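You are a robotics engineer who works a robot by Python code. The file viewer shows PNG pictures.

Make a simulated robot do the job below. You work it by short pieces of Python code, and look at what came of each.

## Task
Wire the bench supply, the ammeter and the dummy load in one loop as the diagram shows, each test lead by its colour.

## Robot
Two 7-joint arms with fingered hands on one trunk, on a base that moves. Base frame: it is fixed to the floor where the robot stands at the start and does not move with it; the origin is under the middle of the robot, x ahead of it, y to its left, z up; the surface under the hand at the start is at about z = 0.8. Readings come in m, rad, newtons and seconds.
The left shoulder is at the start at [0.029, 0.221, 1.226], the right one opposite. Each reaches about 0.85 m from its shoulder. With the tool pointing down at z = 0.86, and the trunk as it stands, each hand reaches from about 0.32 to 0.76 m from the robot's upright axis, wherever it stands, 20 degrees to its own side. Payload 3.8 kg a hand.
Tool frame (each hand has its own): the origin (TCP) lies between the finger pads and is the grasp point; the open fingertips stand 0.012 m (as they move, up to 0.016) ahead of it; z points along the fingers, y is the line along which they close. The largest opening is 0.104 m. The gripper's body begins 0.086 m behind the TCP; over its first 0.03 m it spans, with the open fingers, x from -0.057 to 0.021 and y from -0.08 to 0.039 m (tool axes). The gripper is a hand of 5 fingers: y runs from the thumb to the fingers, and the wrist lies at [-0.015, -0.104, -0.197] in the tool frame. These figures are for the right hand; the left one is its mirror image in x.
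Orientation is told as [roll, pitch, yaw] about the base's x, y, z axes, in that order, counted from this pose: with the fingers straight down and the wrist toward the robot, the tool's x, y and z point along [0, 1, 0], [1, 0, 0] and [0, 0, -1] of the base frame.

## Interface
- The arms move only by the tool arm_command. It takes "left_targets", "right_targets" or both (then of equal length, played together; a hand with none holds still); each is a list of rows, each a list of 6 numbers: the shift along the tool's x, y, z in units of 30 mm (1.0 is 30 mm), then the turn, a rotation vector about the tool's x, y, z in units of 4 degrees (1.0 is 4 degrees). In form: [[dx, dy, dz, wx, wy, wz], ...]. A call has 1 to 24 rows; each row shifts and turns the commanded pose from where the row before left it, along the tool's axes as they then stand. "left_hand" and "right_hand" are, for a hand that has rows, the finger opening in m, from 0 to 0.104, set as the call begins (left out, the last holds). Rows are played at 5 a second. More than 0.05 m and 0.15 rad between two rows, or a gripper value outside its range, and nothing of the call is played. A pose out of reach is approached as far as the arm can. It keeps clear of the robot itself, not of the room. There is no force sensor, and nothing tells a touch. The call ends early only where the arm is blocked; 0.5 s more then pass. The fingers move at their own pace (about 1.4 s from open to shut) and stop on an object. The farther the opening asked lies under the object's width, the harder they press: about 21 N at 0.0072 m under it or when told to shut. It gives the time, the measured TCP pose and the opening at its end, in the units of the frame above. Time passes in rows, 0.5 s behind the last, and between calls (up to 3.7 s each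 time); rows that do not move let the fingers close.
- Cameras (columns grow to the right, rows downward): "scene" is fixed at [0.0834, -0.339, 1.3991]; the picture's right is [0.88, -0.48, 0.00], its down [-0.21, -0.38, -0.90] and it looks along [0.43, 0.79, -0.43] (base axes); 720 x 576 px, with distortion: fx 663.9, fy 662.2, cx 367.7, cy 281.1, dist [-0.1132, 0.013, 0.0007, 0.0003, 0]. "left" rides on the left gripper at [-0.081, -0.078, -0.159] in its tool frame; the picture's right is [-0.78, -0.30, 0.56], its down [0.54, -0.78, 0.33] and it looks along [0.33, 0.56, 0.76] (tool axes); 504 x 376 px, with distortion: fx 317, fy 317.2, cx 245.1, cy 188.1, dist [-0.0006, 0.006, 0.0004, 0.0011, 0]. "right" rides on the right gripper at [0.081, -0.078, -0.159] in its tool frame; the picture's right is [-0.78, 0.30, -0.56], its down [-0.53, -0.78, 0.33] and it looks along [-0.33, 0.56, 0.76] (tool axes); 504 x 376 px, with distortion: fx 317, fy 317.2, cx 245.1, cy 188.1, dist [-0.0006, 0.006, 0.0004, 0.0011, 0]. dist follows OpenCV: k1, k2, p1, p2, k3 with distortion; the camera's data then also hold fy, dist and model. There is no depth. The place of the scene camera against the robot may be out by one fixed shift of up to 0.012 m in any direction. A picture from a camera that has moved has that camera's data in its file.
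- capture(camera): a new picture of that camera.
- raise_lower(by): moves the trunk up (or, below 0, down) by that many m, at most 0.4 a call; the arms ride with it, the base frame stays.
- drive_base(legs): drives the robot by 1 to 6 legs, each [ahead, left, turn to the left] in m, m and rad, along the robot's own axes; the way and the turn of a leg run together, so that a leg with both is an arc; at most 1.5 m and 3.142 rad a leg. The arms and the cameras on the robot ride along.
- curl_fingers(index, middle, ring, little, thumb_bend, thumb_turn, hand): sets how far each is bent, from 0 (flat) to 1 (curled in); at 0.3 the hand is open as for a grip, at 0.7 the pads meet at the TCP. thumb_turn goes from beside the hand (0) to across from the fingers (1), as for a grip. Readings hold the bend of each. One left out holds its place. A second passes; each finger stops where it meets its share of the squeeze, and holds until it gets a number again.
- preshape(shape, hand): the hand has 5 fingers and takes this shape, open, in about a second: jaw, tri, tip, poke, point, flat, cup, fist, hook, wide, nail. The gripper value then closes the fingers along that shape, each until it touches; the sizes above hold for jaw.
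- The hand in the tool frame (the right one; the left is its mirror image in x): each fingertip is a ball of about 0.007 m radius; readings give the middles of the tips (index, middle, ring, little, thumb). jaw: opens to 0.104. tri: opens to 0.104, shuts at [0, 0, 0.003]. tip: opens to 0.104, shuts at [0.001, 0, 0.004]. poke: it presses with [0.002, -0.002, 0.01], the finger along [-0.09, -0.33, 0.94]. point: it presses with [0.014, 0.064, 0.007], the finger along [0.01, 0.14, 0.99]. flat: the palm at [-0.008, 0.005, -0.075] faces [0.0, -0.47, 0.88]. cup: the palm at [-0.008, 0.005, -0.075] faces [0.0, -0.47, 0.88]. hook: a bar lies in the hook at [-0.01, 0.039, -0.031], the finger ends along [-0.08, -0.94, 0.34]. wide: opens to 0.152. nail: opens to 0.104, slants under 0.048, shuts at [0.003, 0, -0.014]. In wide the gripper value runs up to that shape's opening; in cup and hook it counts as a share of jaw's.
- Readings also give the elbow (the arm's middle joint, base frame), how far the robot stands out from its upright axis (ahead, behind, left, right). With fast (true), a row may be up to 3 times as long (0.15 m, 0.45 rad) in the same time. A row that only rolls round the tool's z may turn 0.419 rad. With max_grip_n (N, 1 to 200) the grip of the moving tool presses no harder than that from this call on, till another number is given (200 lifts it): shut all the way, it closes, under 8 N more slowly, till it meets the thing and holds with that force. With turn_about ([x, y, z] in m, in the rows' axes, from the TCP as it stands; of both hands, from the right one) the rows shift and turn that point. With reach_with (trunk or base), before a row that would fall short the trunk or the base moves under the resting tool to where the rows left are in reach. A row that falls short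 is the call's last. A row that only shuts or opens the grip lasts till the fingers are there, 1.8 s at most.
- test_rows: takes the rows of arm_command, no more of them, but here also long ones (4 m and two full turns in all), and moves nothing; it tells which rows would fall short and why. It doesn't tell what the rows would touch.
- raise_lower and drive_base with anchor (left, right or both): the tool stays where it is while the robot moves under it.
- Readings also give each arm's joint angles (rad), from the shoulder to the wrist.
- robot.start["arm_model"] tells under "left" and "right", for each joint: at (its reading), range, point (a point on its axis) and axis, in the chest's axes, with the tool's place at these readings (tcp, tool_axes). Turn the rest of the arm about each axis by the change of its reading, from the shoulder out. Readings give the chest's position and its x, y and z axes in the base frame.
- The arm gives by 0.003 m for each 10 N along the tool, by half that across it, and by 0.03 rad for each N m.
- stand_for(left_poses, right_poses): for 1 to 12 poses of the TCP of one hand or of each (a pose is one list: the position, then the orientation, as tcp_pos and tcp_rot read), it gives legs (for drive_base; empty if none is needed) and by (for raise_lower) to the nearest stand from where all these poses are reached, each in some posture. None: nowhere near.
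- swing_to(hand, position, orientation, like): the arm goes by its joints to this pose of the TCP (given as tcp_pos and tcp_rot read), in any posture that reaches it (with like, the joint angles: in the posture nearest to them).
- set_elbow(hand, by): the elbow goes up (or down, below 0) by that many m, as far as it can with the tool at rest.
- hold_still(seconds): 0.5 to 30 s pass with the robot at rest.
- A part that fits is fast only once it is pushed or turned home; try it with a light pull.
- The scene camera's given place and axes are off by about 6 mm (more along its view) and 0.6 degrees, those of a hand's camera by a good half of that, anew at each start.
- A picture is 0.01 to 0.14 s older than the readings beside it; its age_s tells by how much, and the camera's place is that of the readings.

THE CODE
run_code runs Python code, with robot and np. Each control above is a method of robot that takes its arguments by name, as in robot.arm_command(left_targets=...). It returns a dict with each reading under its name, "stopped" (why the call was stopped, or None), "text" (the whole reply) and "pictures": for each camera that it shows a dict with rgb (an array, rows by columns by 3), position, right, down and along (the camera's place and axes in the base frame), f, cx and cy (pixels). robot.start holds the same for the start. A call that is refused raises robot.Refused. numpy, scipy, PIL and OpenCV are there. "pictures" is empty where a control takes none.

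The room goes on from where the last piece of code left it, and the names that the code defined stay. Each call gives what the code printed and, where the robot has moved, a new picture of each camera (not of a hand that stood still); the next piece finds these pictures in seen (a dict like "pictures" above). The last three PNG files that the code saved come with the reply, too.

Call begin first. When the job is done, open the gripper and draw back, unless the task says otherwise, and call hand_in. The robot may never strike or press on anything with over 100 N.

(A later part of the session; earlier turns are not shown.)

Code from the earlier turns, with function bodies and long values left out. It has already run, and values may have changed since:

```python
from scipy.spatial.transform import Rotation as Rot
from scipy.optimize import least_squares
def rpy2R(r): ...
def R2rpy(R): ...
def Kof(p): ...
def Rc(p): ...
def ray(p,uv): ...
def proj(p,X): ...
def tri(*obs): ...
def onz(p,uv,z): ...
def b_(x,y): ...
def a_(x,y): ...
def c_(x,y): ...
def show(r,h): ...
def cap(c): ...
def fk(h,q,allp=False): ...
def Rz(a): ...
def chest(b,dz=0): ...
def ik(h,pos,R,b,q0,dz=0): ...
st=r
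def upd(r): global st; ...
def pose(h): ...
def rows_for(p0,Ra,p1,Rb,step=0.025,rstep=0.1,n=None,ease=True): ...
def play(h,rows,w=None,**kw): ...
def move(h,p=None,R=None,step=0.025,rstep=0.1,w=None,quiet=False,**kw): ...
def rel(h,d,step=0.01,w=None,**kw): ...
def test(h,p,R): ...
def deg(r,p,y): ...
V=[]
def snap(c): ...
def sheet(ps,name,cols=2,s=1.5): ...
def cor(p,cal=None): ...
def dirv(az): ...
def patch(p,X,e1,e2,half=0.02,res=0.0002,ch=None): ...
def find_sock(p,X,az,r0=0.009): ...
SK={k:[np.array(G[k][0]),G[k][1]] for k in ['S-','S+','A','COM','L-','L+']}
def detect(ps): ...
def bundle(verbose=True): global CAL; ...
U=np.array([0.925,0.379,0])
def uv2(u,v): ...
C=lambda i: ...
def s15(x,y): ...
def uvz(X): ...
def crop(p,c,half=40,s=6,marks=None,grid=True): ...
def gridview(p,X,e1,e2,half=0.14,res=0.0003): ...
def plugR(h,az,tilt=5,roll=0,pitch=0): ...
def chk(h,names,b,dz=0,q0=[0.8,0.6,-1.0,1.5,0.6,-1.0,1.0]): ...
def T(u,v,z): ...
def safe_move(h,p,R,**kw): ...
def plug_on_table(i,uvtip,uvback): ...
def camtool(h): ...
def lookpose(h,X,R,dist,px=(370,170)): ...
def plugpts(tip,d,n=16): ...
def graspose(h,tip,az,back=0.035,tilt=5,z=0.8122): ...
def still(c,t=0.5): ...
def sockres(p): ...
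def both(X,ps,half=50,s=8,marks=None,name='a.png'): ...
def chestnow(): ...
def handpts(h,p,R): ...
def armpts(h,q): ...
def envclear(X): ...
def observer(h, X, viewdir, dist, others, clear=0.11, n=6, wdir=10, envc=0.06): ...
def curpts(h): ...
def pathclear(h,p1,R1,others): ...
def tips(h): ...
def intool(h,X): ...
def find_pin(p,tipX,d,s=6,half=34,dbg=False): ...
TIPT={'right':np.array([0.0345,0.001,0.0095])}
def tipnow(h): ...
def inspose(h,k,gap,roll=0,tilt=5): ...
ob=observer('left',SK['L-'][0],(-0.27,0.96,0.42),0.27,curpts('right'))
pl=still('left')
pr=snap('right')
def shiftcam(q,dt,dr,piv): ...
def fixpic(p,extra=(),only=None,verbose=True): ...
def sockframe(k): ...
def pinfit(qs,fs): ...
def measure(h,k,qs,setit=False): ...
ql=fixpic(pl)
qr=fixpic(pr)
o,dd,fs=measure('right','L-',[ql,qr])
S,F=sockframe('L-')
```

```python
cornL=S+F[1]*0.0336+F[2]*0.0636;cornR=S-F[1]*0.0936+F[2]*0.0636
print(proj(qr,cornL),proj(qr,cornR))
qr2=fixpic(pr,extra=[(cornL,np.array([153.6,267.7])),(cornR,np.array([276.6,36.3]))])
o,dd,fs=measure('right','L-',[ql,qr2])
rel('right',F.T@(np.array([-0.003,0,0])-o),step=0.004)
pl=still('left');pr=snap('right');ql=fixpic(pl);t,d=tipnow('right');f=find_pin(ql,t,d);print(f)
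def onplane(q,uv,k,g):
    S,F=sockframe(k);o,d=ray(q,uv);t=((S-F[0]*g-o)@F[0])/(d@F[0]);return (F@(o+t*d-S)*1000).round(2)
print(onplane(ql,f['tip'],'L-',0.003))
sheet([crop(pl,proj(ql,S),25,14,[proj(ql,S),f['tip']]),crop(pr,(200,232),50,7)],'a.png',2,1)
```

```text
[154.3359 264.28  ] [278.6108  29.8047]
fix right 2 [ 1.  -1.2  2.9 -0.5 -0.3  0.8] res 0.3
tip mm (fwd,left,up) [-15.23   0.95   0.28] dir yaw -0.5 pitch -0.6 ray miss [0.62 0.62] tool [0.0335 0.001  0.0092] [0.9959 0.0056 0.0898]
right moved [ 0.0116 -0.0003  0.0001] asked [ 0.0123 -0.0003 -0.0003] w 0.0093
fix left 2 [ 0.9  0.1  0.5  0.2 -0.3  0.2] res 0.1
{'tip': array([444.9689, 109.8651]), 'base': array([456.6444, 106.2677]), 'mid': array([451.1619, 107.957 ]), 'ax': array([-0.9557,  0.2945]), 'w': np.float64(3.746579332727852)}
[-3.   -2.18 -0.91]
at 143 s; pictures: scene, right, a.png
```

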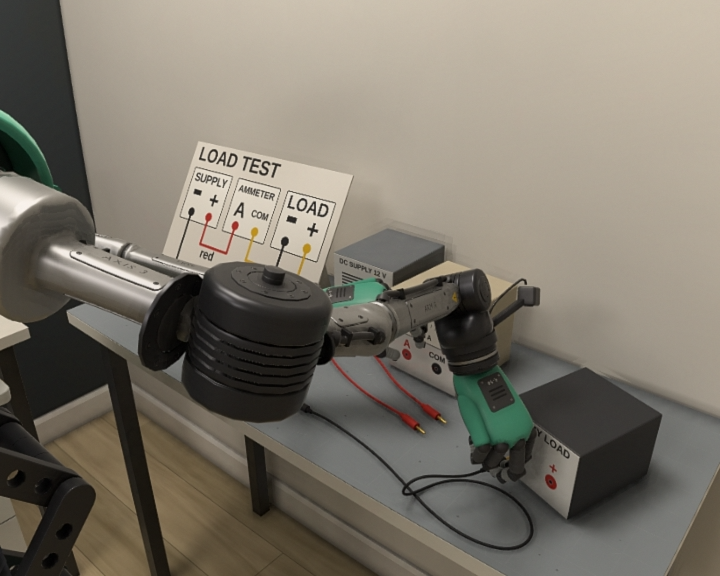

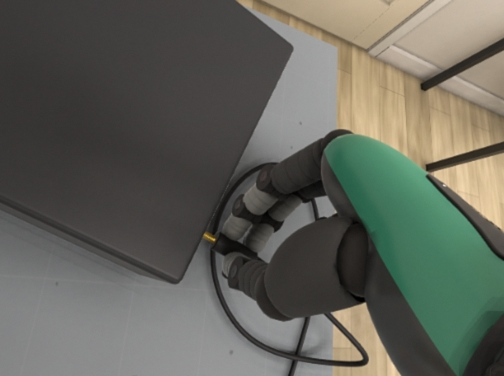

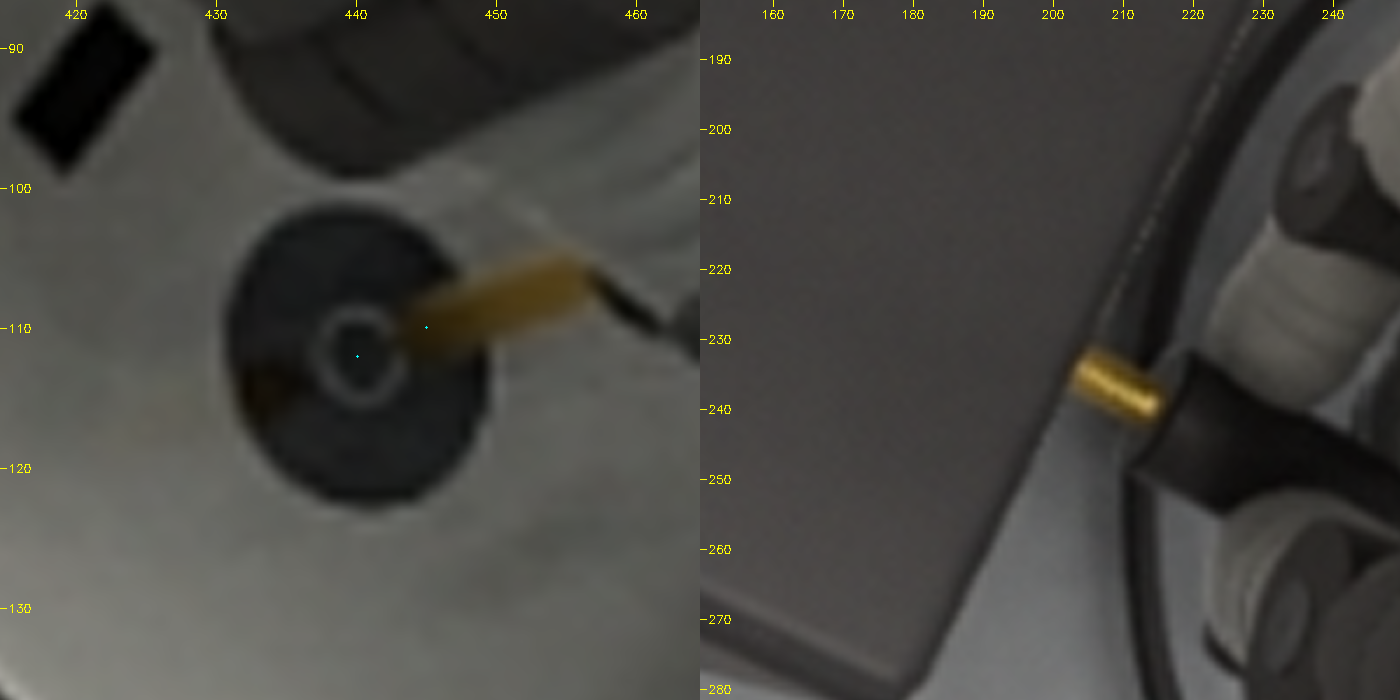

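```python
def push(h,k,d,lat=0,up=0,step=0.0015,**kw):
    S,F=sockframe(k);p0=pose(h)[0]
    p_,Ra=pose(h);r=play(h,rows_for(p_,Ra,p_+F.T@np.array([d,lat,up]),Ra,step),**kw)
    print('moved (fwd,left,up) mm',(F@(pose(h)[0]-p0)*1000).round(1),'tip by reading',(F@(tipnow(h)[0]-S)*1000).round(1),'w',st[h+'_width'],st[h+'_fingertips'][0],st[h+'_fingertips'][4])
push('right','L-',0.008)
pl=still('left');pr=snap('right')
sheet([crop(pl,proj(ql,S),25,14,[proj(ql,S)]),crop(pr,(200,232),50,7)],'a.png',2,1)
```

```text
moved (fwd,left,up) mm [ 7.8 -0.4 -0.2] tip by reading [ 5.  -0.3 -0. ] w 0.0093 [0.009, 0.0098, 0.003] [0.0002, -0.0106, 0.0022]
at 145 s; pictures: scene, right, a.png
```

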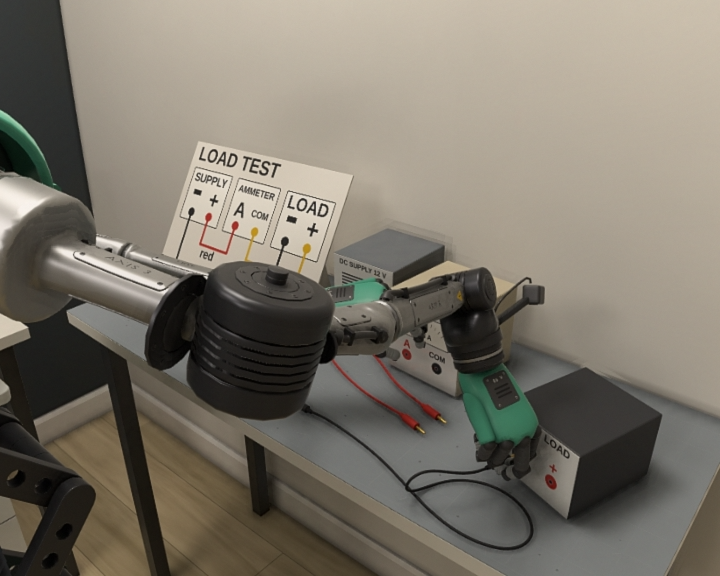

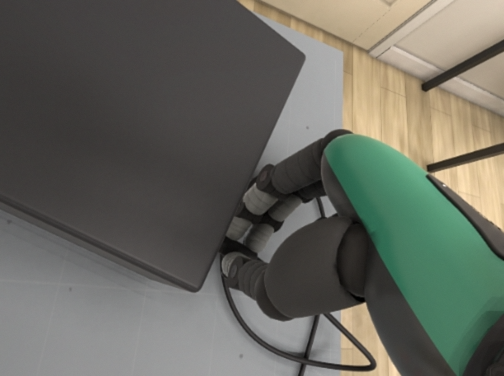

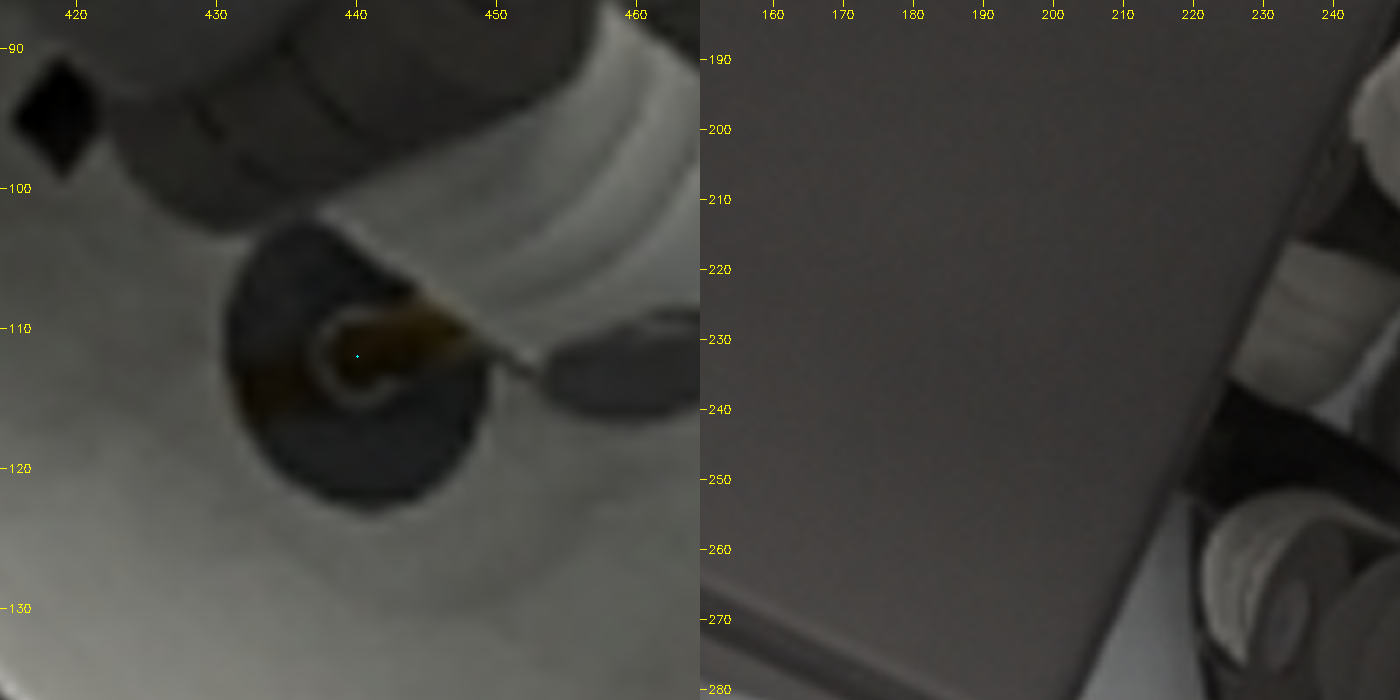

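```python
cs=[]
for d in (0.006,0.005):
    push('right','L-',d)
    pl=still('left');pr=snap('right');ps_=snap('scene');sockres(ps_)
    cs+=[crop(pl,proj(ql,S),35,8,[proj(ql,S)]),crop(pr,(235,240),35,8)]
sheet(cs,'a.png',2,1)
```

```text
moved (fwd,left,up) mm [ 5.5  1.  -0.3] tip by reading [10.4  0.9 -0.4] w 0.0089 [0.0076, 0.0101, 0.0028] [0.0002, -0.0106, 0.0022]
scene A [-0.05 -0.07]
scene COM [-0.09 -0.11]
scene L+ [0.03 0.04]
moved (fwd,left,up) mm [ 3.6 -0.3  0.1] tip by reading [14.1  0.5 -0.1] w 0.0089 [0.0076, 0.0101, 0.0028] [0.0002, -0.0106, 0.0022]
scene A [-0.04 -0.08]
scene COM [-0.09 -0.1 ]
scene L+ [0.04 0.04]
at 148 s; pictures: scene, right, a.png
```

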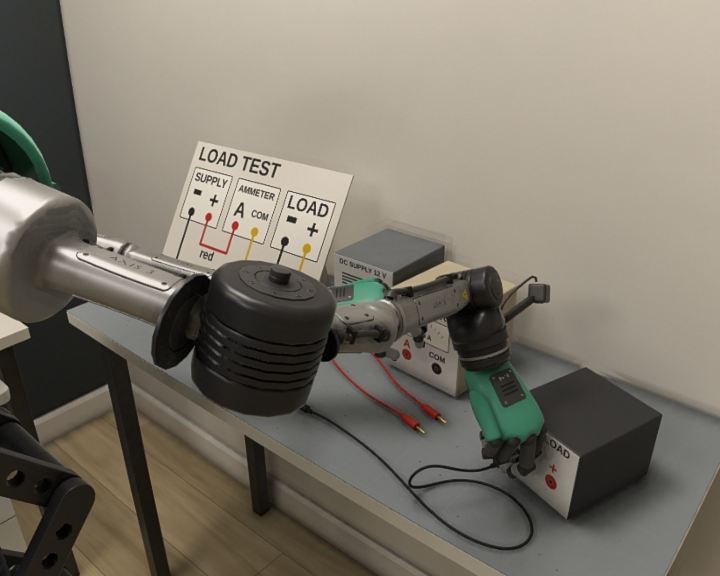

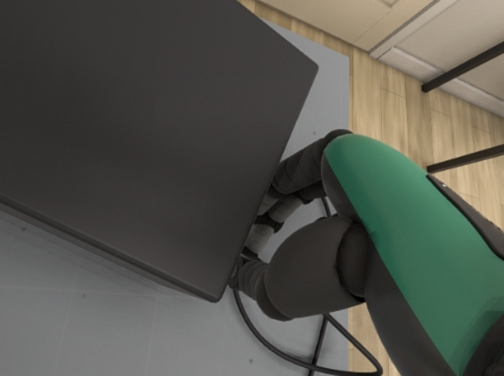

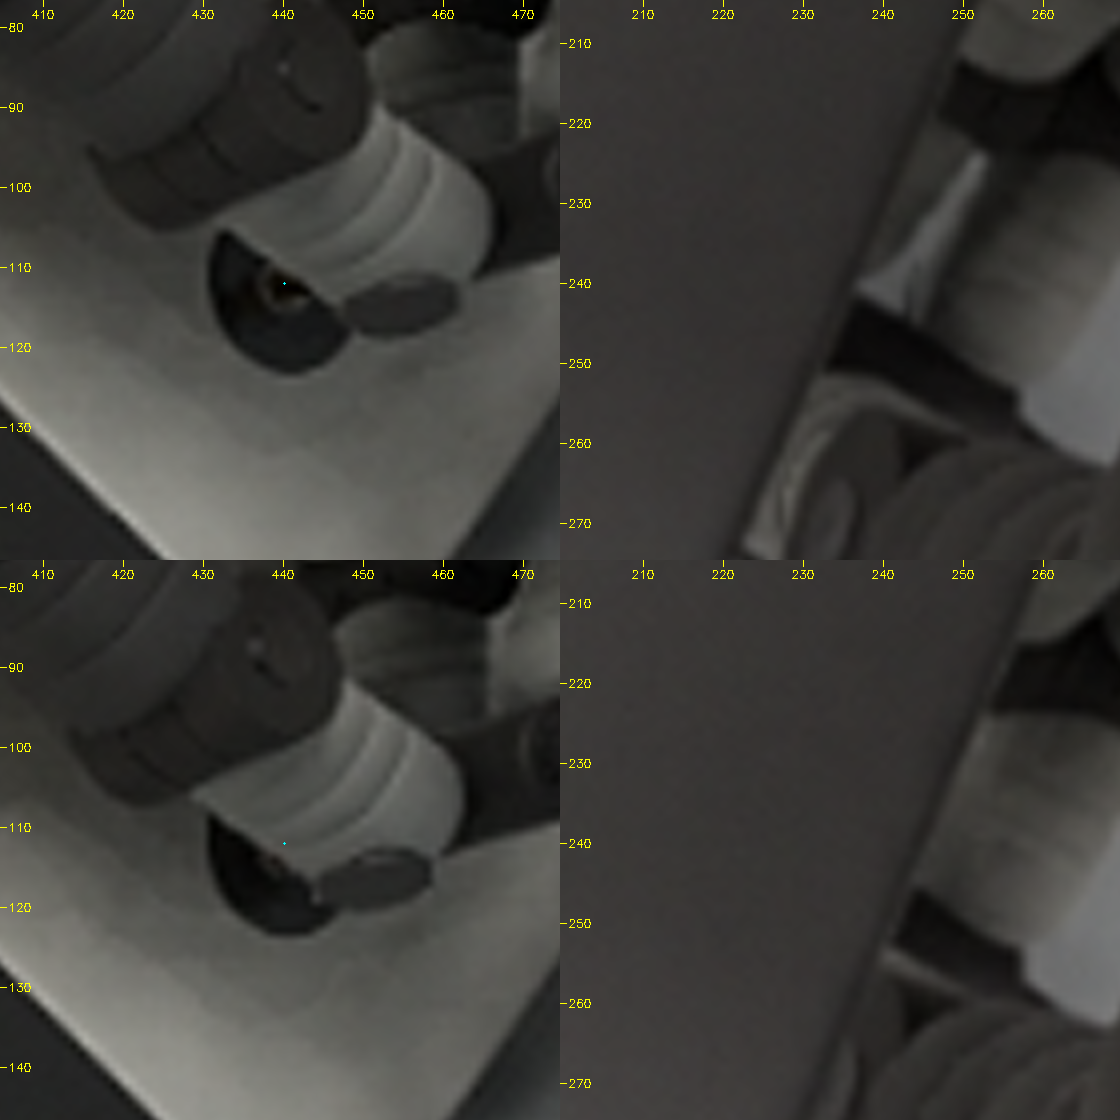

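```python
cs=[]
for d in (0.004,0.003):
    push('right','L-',d,step=0.001)
    pl=still('left');pr=snap('right');ps_=snap('scene');sockres(ps_)
    cs+=[crop(pl,proj(ql,S),35,8,[proj(ql,S)]),crop(pr,(245,250),35,8)]
sheet(cs,'a.png',2,1)
```

```text
moved (fwd,left,up) mm [ 2.  -2.  -0.9] tip by reading [16.2 -1.4 -1.2] w 0.0088 [0.0087, 0.0091, 0.003] [-0.0007, -0.0104, 0.0023]
scene A [-0.04 -0.07]
scene COM [-0.09 -0.11]
scene L+ [0.03 0.05]
moved (fwd,left,up) mm [3.5 0.4 2.3] tip by reading [19.9 -1.   1.5] w 0.0078 [0.0082, 0.0089, 0.0029] [-0.0007, -0.0104, 0.0023]
scene A [-0.04 -0.08]
scene COM [-0.09 -0.1 ]
scene L+ [0.03 0.04]
at 151 s; pictures: scene, right, a.png
```

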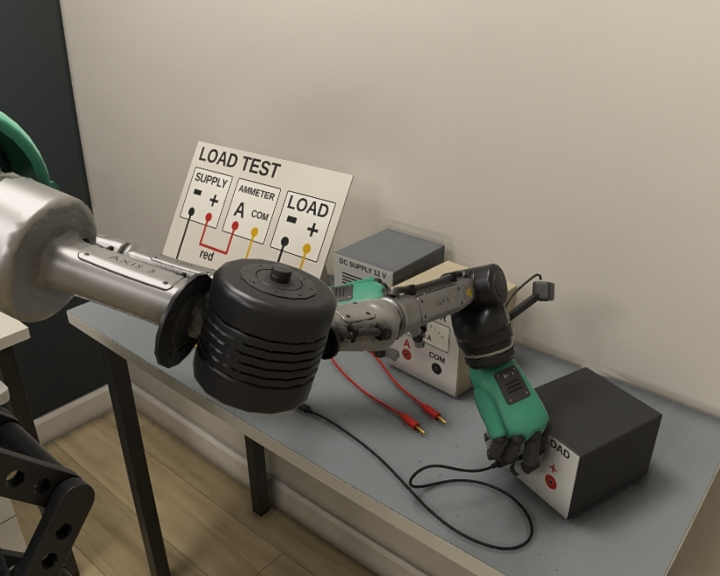

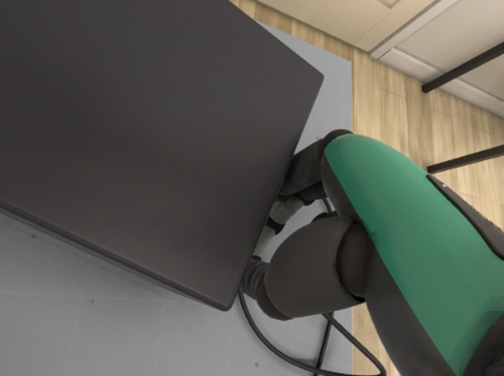

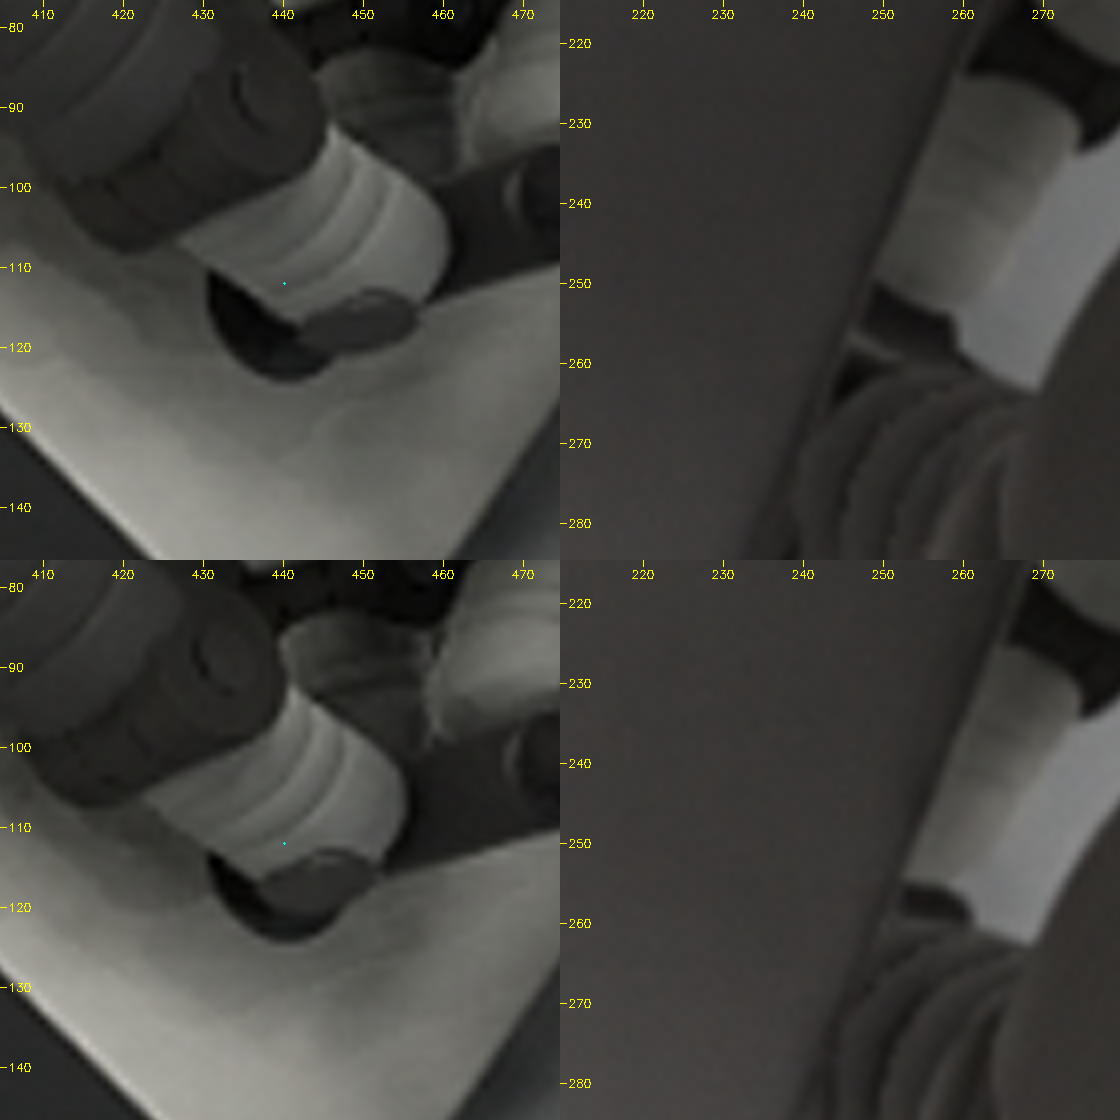

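```python
push('right','L-',-0.002,step=0.001)
play('right',[[0]*6]*4,0.026)
push('right','L-',-0.008,up=0.03,step=0.008)
pl=still('left');pr=snap('right');ps_=snap('scene');sockres(ps_)
ql=fixpic(pl,only=['COM','A','L+'])
def seated(k,depth=0.018): S,F=sockframe(k);return plugpts(S+F[0]*depth,F[0])[1:]
sheet([crop(pl,proj(ql,S-F[0]*0.012),35,10),crop(pl,proj(ql,S-F[0]*0.012),35,10,proj(ql,seated('L-'))),crop(ps_,proj(cor(ps_),S-F[0]*0.012),35,10),crop(ps_,proj(cor(ps_),S-F[0]*0.012),35,10,proj(cor(ps_),seated('L-')))],'a.png',2,1)
```

```text
moved (fwd,left,up) mm [-0.4  0.2  0. ] tip by reading [19.7 -0.8  1.5] w 0.008 [0.0082, 0.0089, 0.0029] [-0.0002, -0.0101, 0.0018]
moved (fwd,left,up) mm [-6.5  1.2 29.1] tip by reading [13.1 -0.3 28.2] w 0.0271 [0.0094, 0.0208, 0.0035] [-0.0001, -0.0207, 0.0035]
scene A [-0.03 -0.07]
scene COM [-0.09 -0.1 ]
scene L+ [0.02 0.  ]
fix left 1 [ 0.4 -0.4  0.8 -0.  -0.3 -0.1] res 0.1
at 156 s; pictures: scene, right, a.png
```

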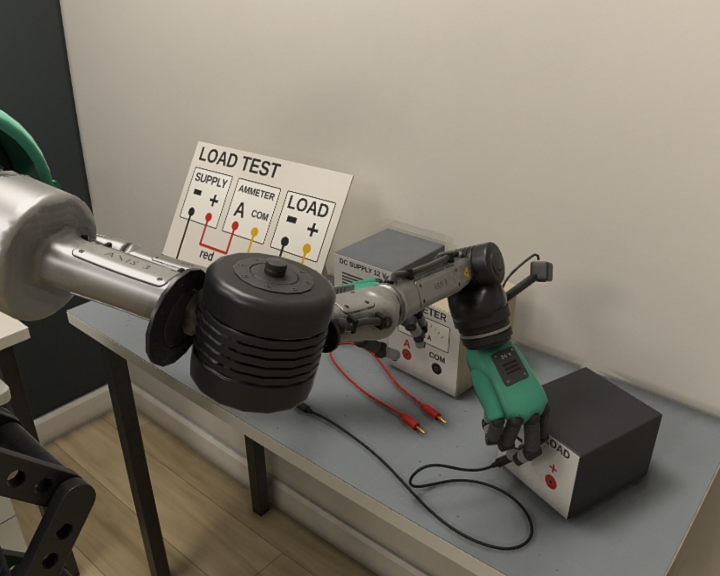

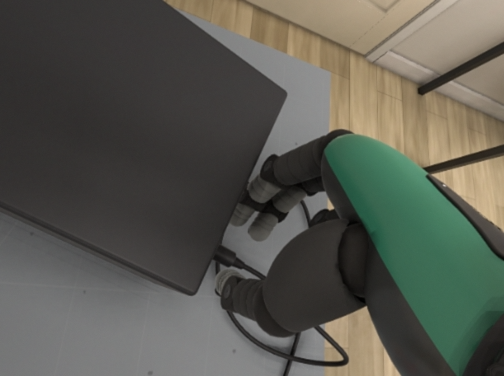

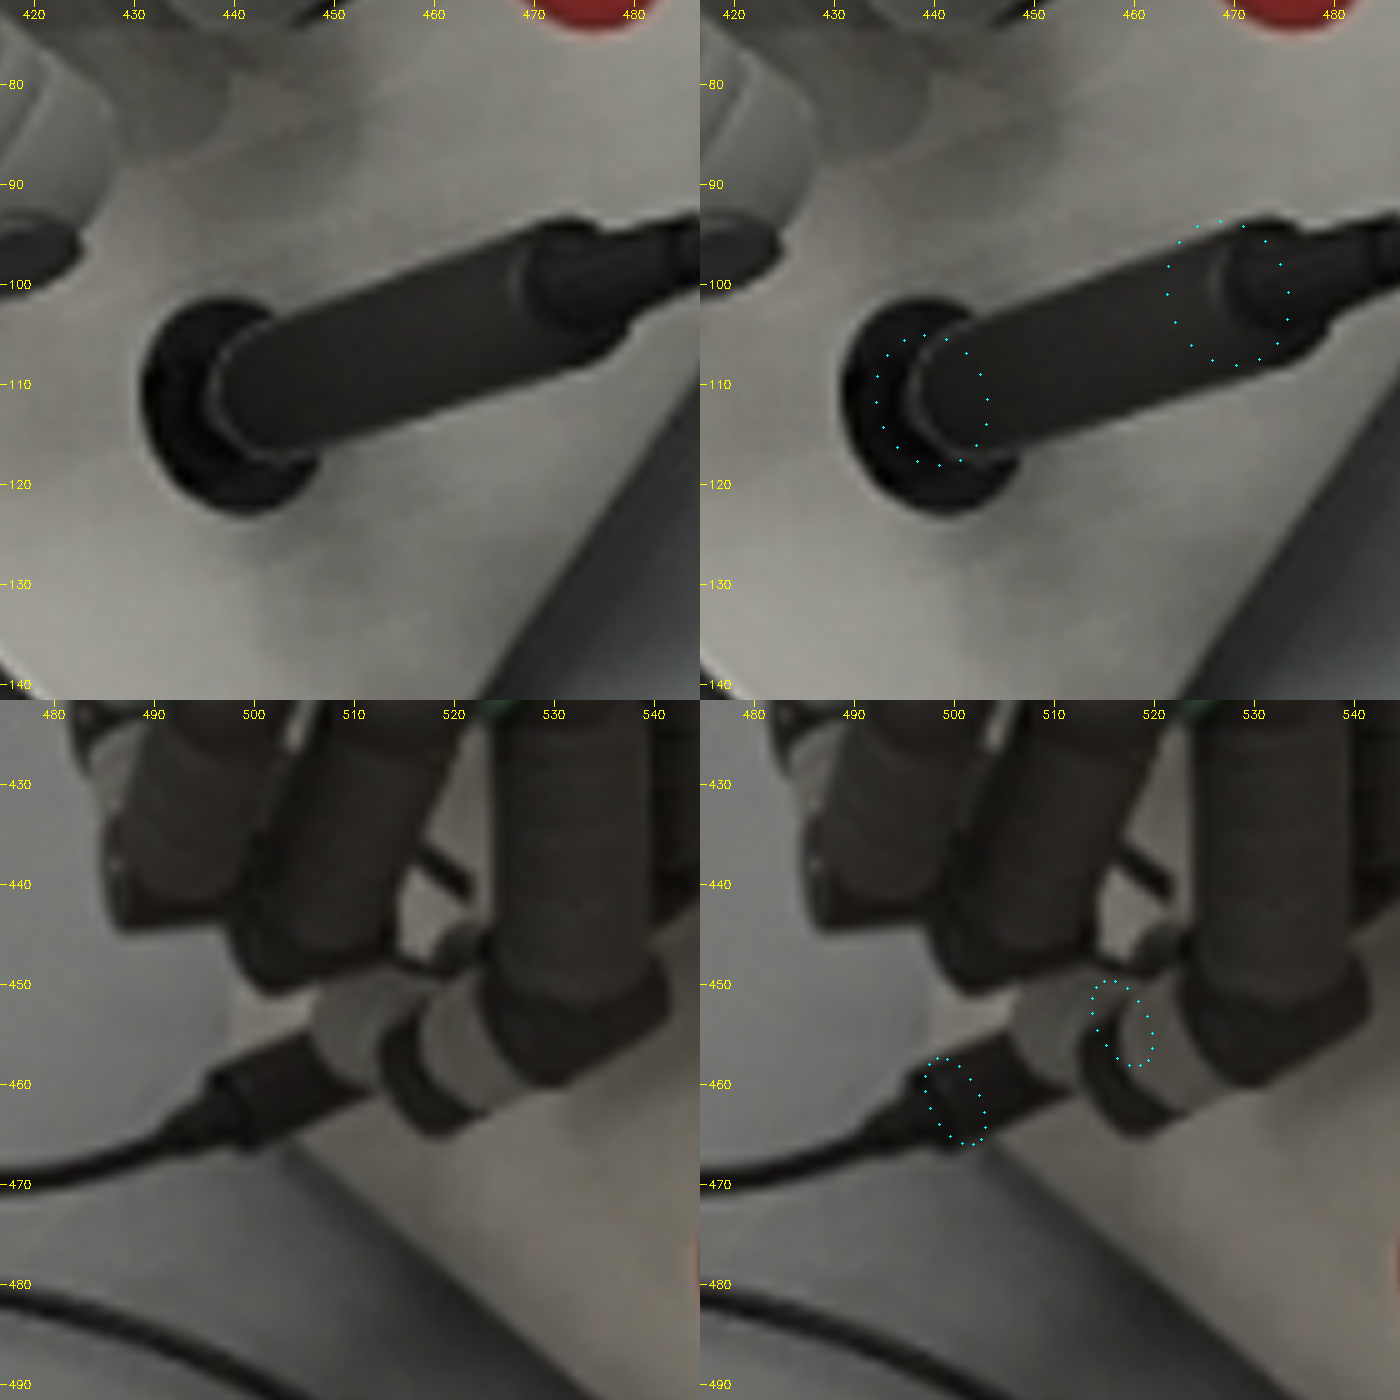

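```python
def shoulderpose(h,k,back,tilt=15,roll=12):
    S,F=sockframe(k);R=plugR(h,SK[k][1],tilt,roll);return S-F[0]*back-R@np.array([0,0,0.0035]),R
p1,R1=shoulderpose('right','L-',0.0385)
safe_move('right',p1+[0,0,0.035],R1,step=0.012,rstep=0.06)
upd(robot.preshape(shape='tip',hand='right'));play('right',[[0]*6]*5,0.022)
move('right',p1,R1,step=0.007)
pl=still('left');pr=snap('right');show(st,'right');print((tips('right')[[0,4]]-S)@F.T*1000)
sheet([crop(pl,proj(ql,S-F[0]*0.025),45,8),crop(pr,(230,245),45,8,proj(cor(pr),seated('L-',0.0145)))],'a.png',2,1)
```

```text
right at [0.5238 0.1409 0.8801] [ 15.2  11.9 -87.3] err 0.0020 0.007 w 0.0272 q [0.913, 1.354, -1.131, 1.625, 0.909, -1.412, 2.398]
right at [0.5258 0.142  0.8436] [ 15.   12.  -86.9] err 0.0012 0.002 w 0.0209 q [0.866, 1.304, -1.152, 1.56, 0.874, -1.344, 2.412]
162.5 None right [0.526, 0.1419, 0.8432] [0.262, 0.21, -1.517] 0.0209 tip [0.61, 0.93, 0.95, 0.96, 0.62, 1.0]
   tips [[-0.0006, 0.0177, 0.0038], [-0.0092, -0.0032, -0.0467], [-0.0255, -0.007, -0.055], [-0.0363, -0.0077, -0.0621], [0.0007, -0.0194, 0.0025]]
[[-37.6893 -16.9795  -4.4207]
 [-36.822   18.9748   4.8705]]
at 163 s; pictures: scene, right, a.png
```

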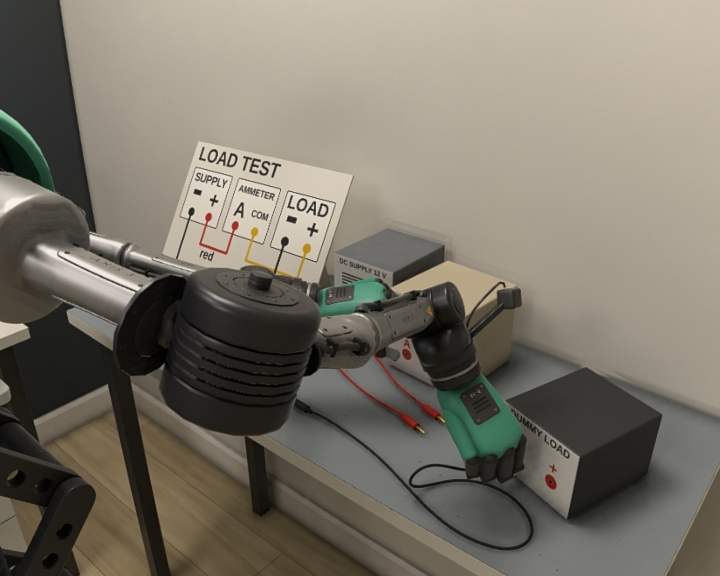

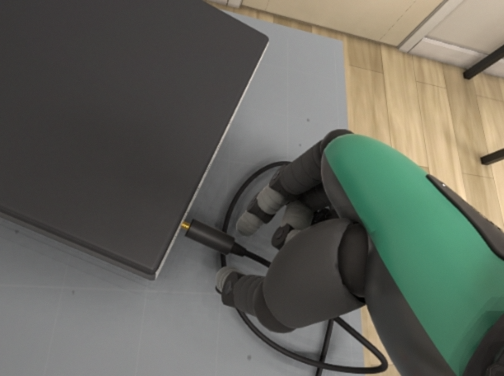

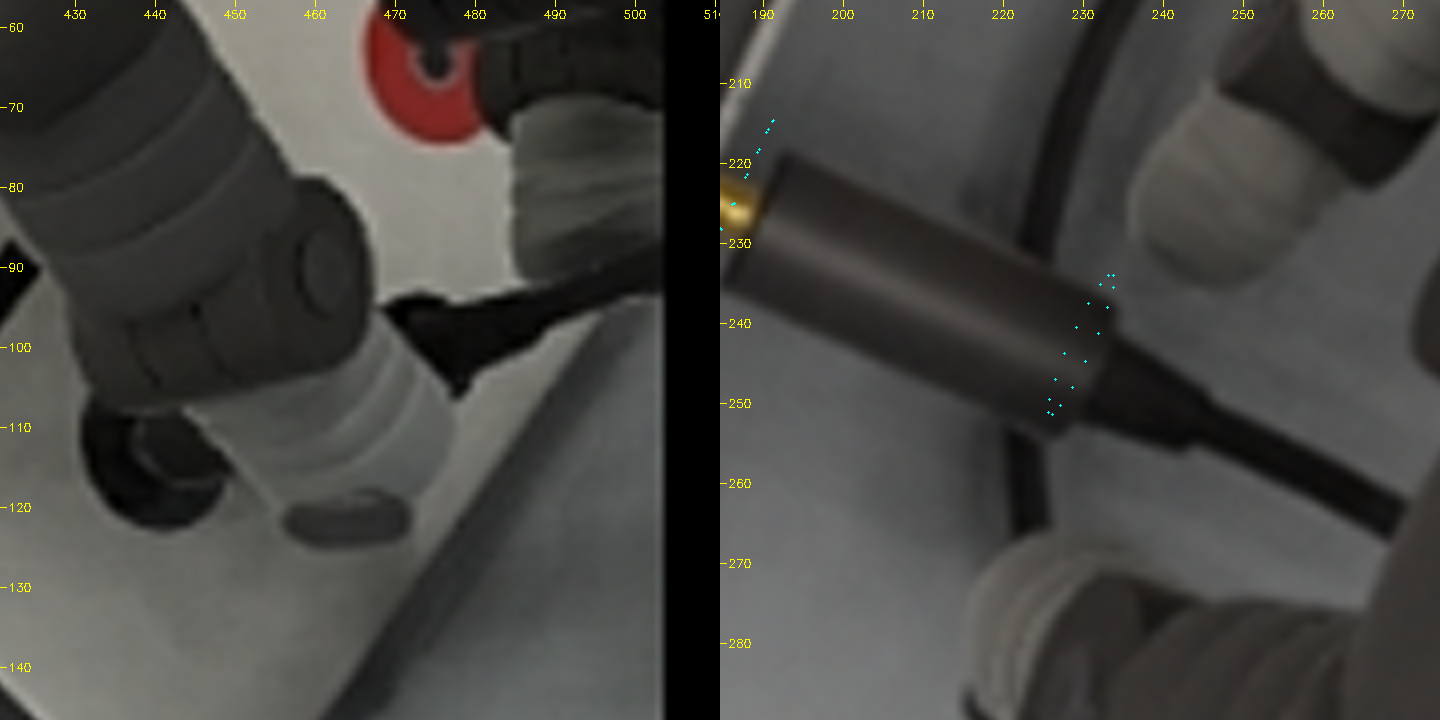

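```python
push('right','L-',-0.001)
play('right',[[0]*6]*6,0.0,max_grip_n=16)
cs=[]
def look2(h,k,o,c=(212,235)):
    upd(robot.hold_still(seconds=0.5));pa=snap(h);pb=snap(o);S,F=sockframe(k)
    return [crop(pa,c,45,5),crop(pb,proj(cor(pb),S-F[0]*0.015),28,8)]
cs+=look2('right','L-','left');show(st,'right')
for d in (0.003,0.003):
    push('right','L-',d,step=0.001);cs+=look2('right','L-','left');sockres(snap('scene'))
sheet(cs[0::2]+cs[1::2],'a.png',3,1)
```

```text
moved (fwd,left,up) mm [-0.6  0.5  0.5] tip by reading [-2.9 -0.8  3.1] w 0.0209 [-0.0006, 0.0177, 0.0038] [0.0007, -0.0194, 0.0025]
166.1 None right [0.5251, 0.1423, 0.8435] [0.262, 0.21, -1.518] 0.0 tip [0.67, 1.0, 1.0, 1.0, 0.69, 1.0]
   tips [[0.0028, 0.0083, 0.0056], [-0.009, -0.0016, -0.0588], [-0.0245, -0.0041, -0.0662], [-0.036, -0.0063, -0.0708], [0.001, -0.009, 0.0034]]
moved (fwd,left,up) mm [ 0.5 -0.   1. ] tip by reading [-2.7 -1.1  3.8] w 0.0 [0.001, 0.0067, 0.005] [-0.0018, -0.0083, 0.0033]
scene A [-0.04 -0.08]
scene L+ [0.03 0.02]
moved (fwd,left,up) mm [ 0.3 -1.3 -0.7] tip by reading [-2.4 -2.2  2.8] w 0.0 [0.001, 0.0067, 0.005] [-0.0023, -0.0079, 0.0031]
scene A [-0.04 -0.09]
scene L+ [0.03 0.02]
at 169 s; pictures: scene, right, a.png
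```

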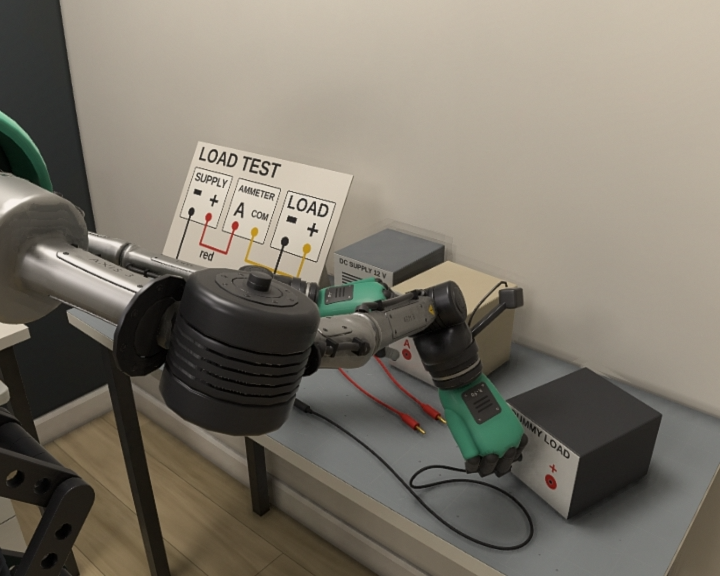

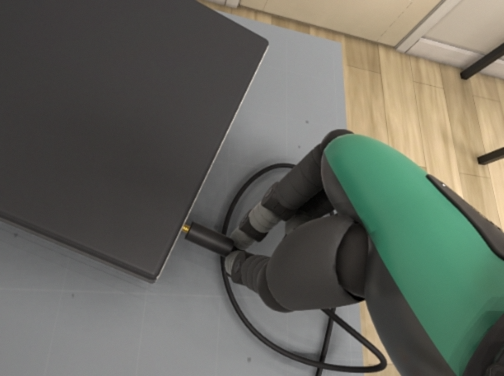

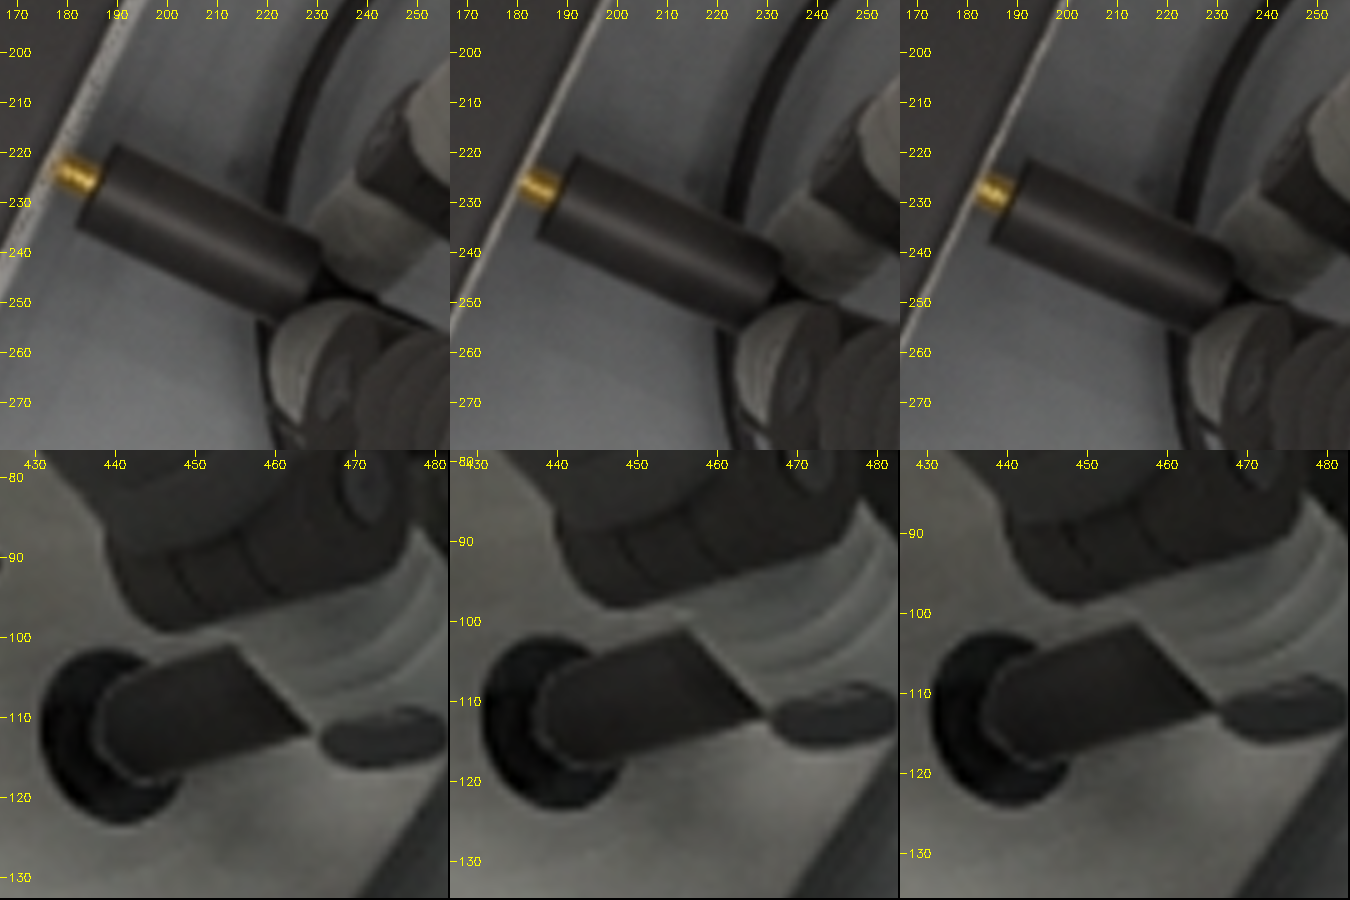

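```python
def wiggle(h,k,r=0.0012,n=2,fwd=0.0):
    S,F=sockframe(k);R=pose(h)[1];a=np.linspace(0,2*np.pi*n,8*n+1)
    P=[np.zeros(3)]+[np.array([fwd*t/a[-1],r*np.cos(t),r*np.sin(t)]) for t in a]+[np.array([fwd,0,0])]
    play(h,[[float(x) for x in R.T@F.T@(P[i+1]-P[i])/0.03]+[0,0,0] for i in range(len(P)-1)])
cs=[]
wiggle('right','L-');cs+=look2('right','L-','left');show(st,'right')
push('right','L-',0.003,step=0.001);cs+=look2('right','L-','left');sockres(snap('scene'))
wiggle('right','L-');cs+=look2('right','L-','left');show(st,'right')
sheet(cs[0::2]+cs[1::2],'a.png',3,1)
```

```text
173.3 None right [0.5277, 0.1417, 0.8451] [0.257, 0.206, -1.521] 0.0 tip [0.66, 1.0, 1.0, 1.0, 0.7, 1.0]
   tips [[0.001, 0.0067, 0.005], [-0.009, -0.0016, -0.0588], [-0.0245, -0.0041, -0.0662], [-0.036, -0.0063, -0.0708], [-0.0023, -0.0079, 0.0031]]
moved (fwd,left,up) mm [ 0.6 -0.2 -0.9] tip by reading [-0.1 -2.   3.3] w 0.0 [0.001, 0.0067, 0.005] [-0.0023, -0.0079, 0.0031]
scene A [-0.06 -0.08]
scene L+ [0.03 0.  ]
178.8 None right [0.5303, 0.1418, 0.8449] [0.257, 0.206, -1.521] 0.0 tip [0.66, 1.0, 1.0, 1.0, 0.7, 1.0]
   tips [[0.001, 0.0067, 0.005], [-0.009, -0.0016, -0.0588], [-0.0245, -0.0041, -0.0662], [-0.036, -0.0063, -0.0708], [-0.0023, -0.0079, 0.0031]]
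at 179 s; pictures: scene, right, a.png
```

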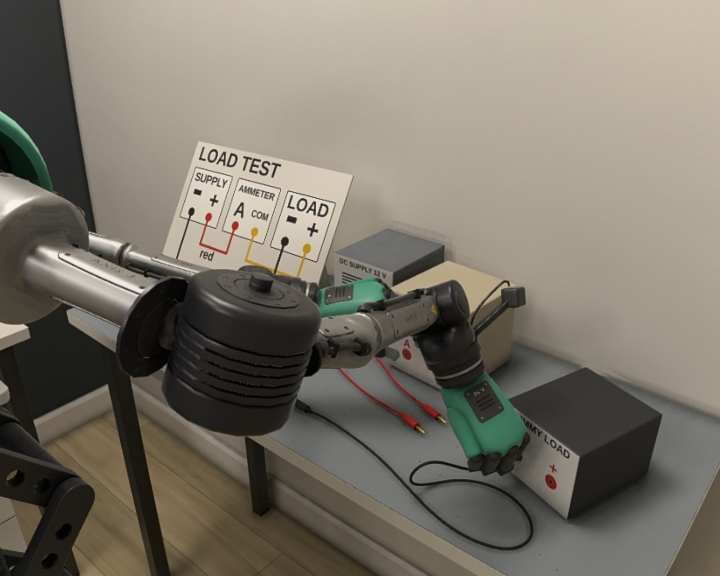

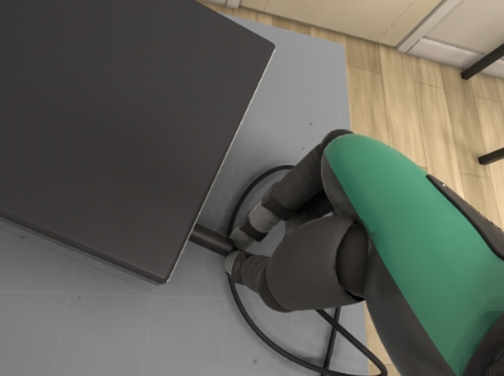

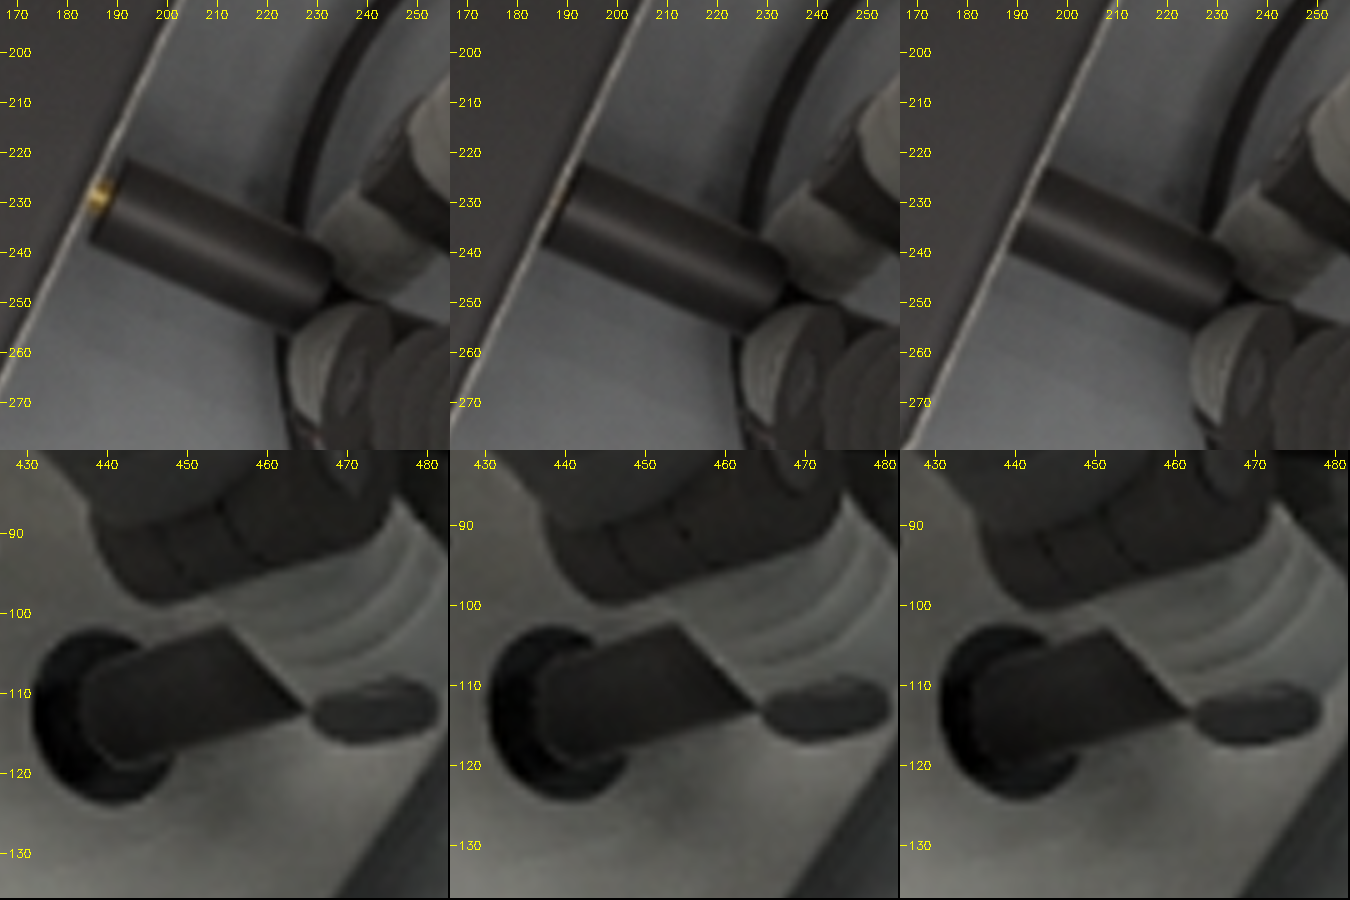

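```python
cs=[]
wiggle('right','L-',fwd=0.003);cs+=look2('right','L-','left');show(st,'right')
wiggle('right','L-',fwd=0.0);cs+=look2('right','L-','left');show(st,'right');sockres(snap('scene'))
push('right','L-',-0.005,step=0.002)
play('right',[[0]*6]*4,0.024)
push('right','L-',-0.015,up=0.035,step=0.008)
pl=still('left');pr=snap('right');ps_=snap('scene');sockres(ps_);ql=fixpic(pl,only=['COM','A','L+'])
sheet(cs[0::2]+cs[1::2],'b.png',2,1)
sheet([crop(pl,proj(ql,S-F[0]*0.012),35,10,proj(ql,seated('L-'))),crop(pr,proj(cor(pr),S-F[0]*0.012),35,10)],'a.png',2,1)
```

```text
183.0 None right [0.5322, 0.1411, 0.8435] [0.254, 0.205, -1.523] 0.0 tip [0.66, 1.0, 1.0, 1.0, 0.7, 1.0]
   tips [[0.001, 0.0067, 0.005], [-0.009, -0.0016, -0.0588], [-0.0245, -0.0041, -0.0662], [-0.036, -0.0063, -0.0708], [-0.0023, -0.0079, 0.0031]]
187.6 None right [0.5321, 0.1407, 0.8438] [0.254, 0.205, -1.523] 0.0 tip [0.66, 1.0, 1.0, 1.0, 0.7, 1.0]
   tips [[0.0012, 0.0074, 0.0055], [-0.0093, -0.002, -0.0579], [-0.0256, -0.0034, -0.0648], [-0.0372, -0.0053, -0.0688], [-0.0023, -0.0079, 0.0031]]
scene A [-0.04 -0.07]
scene L+ [ 0.04 -0.03]
moved (fwd,left,up) mm [-2.2  1.3  1.7] tip by reading [ 1.5 -1.7  4.8] w 0.0 [0.0024, 0.0072, 0.0043] [-0.001, -0.0078, 0.0034]
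moved (fwd,left,up) mm [-14.8   1.3  34.9] tip by reading [-12.1   0.3  37.8] w 0.0258 [0.0001, 0.0197, 0.0042] [-0.0002, -0.0199, 0.0024]
scene A [-0.05 -0.06]
scene L+ [ 0.03 -0.02]
fix left 2 [ 0.  -0.2 -0.5  0.1  0.1  0. ] res 0.1
at 192 s; pictures: scene, right, b.png, a.png
```

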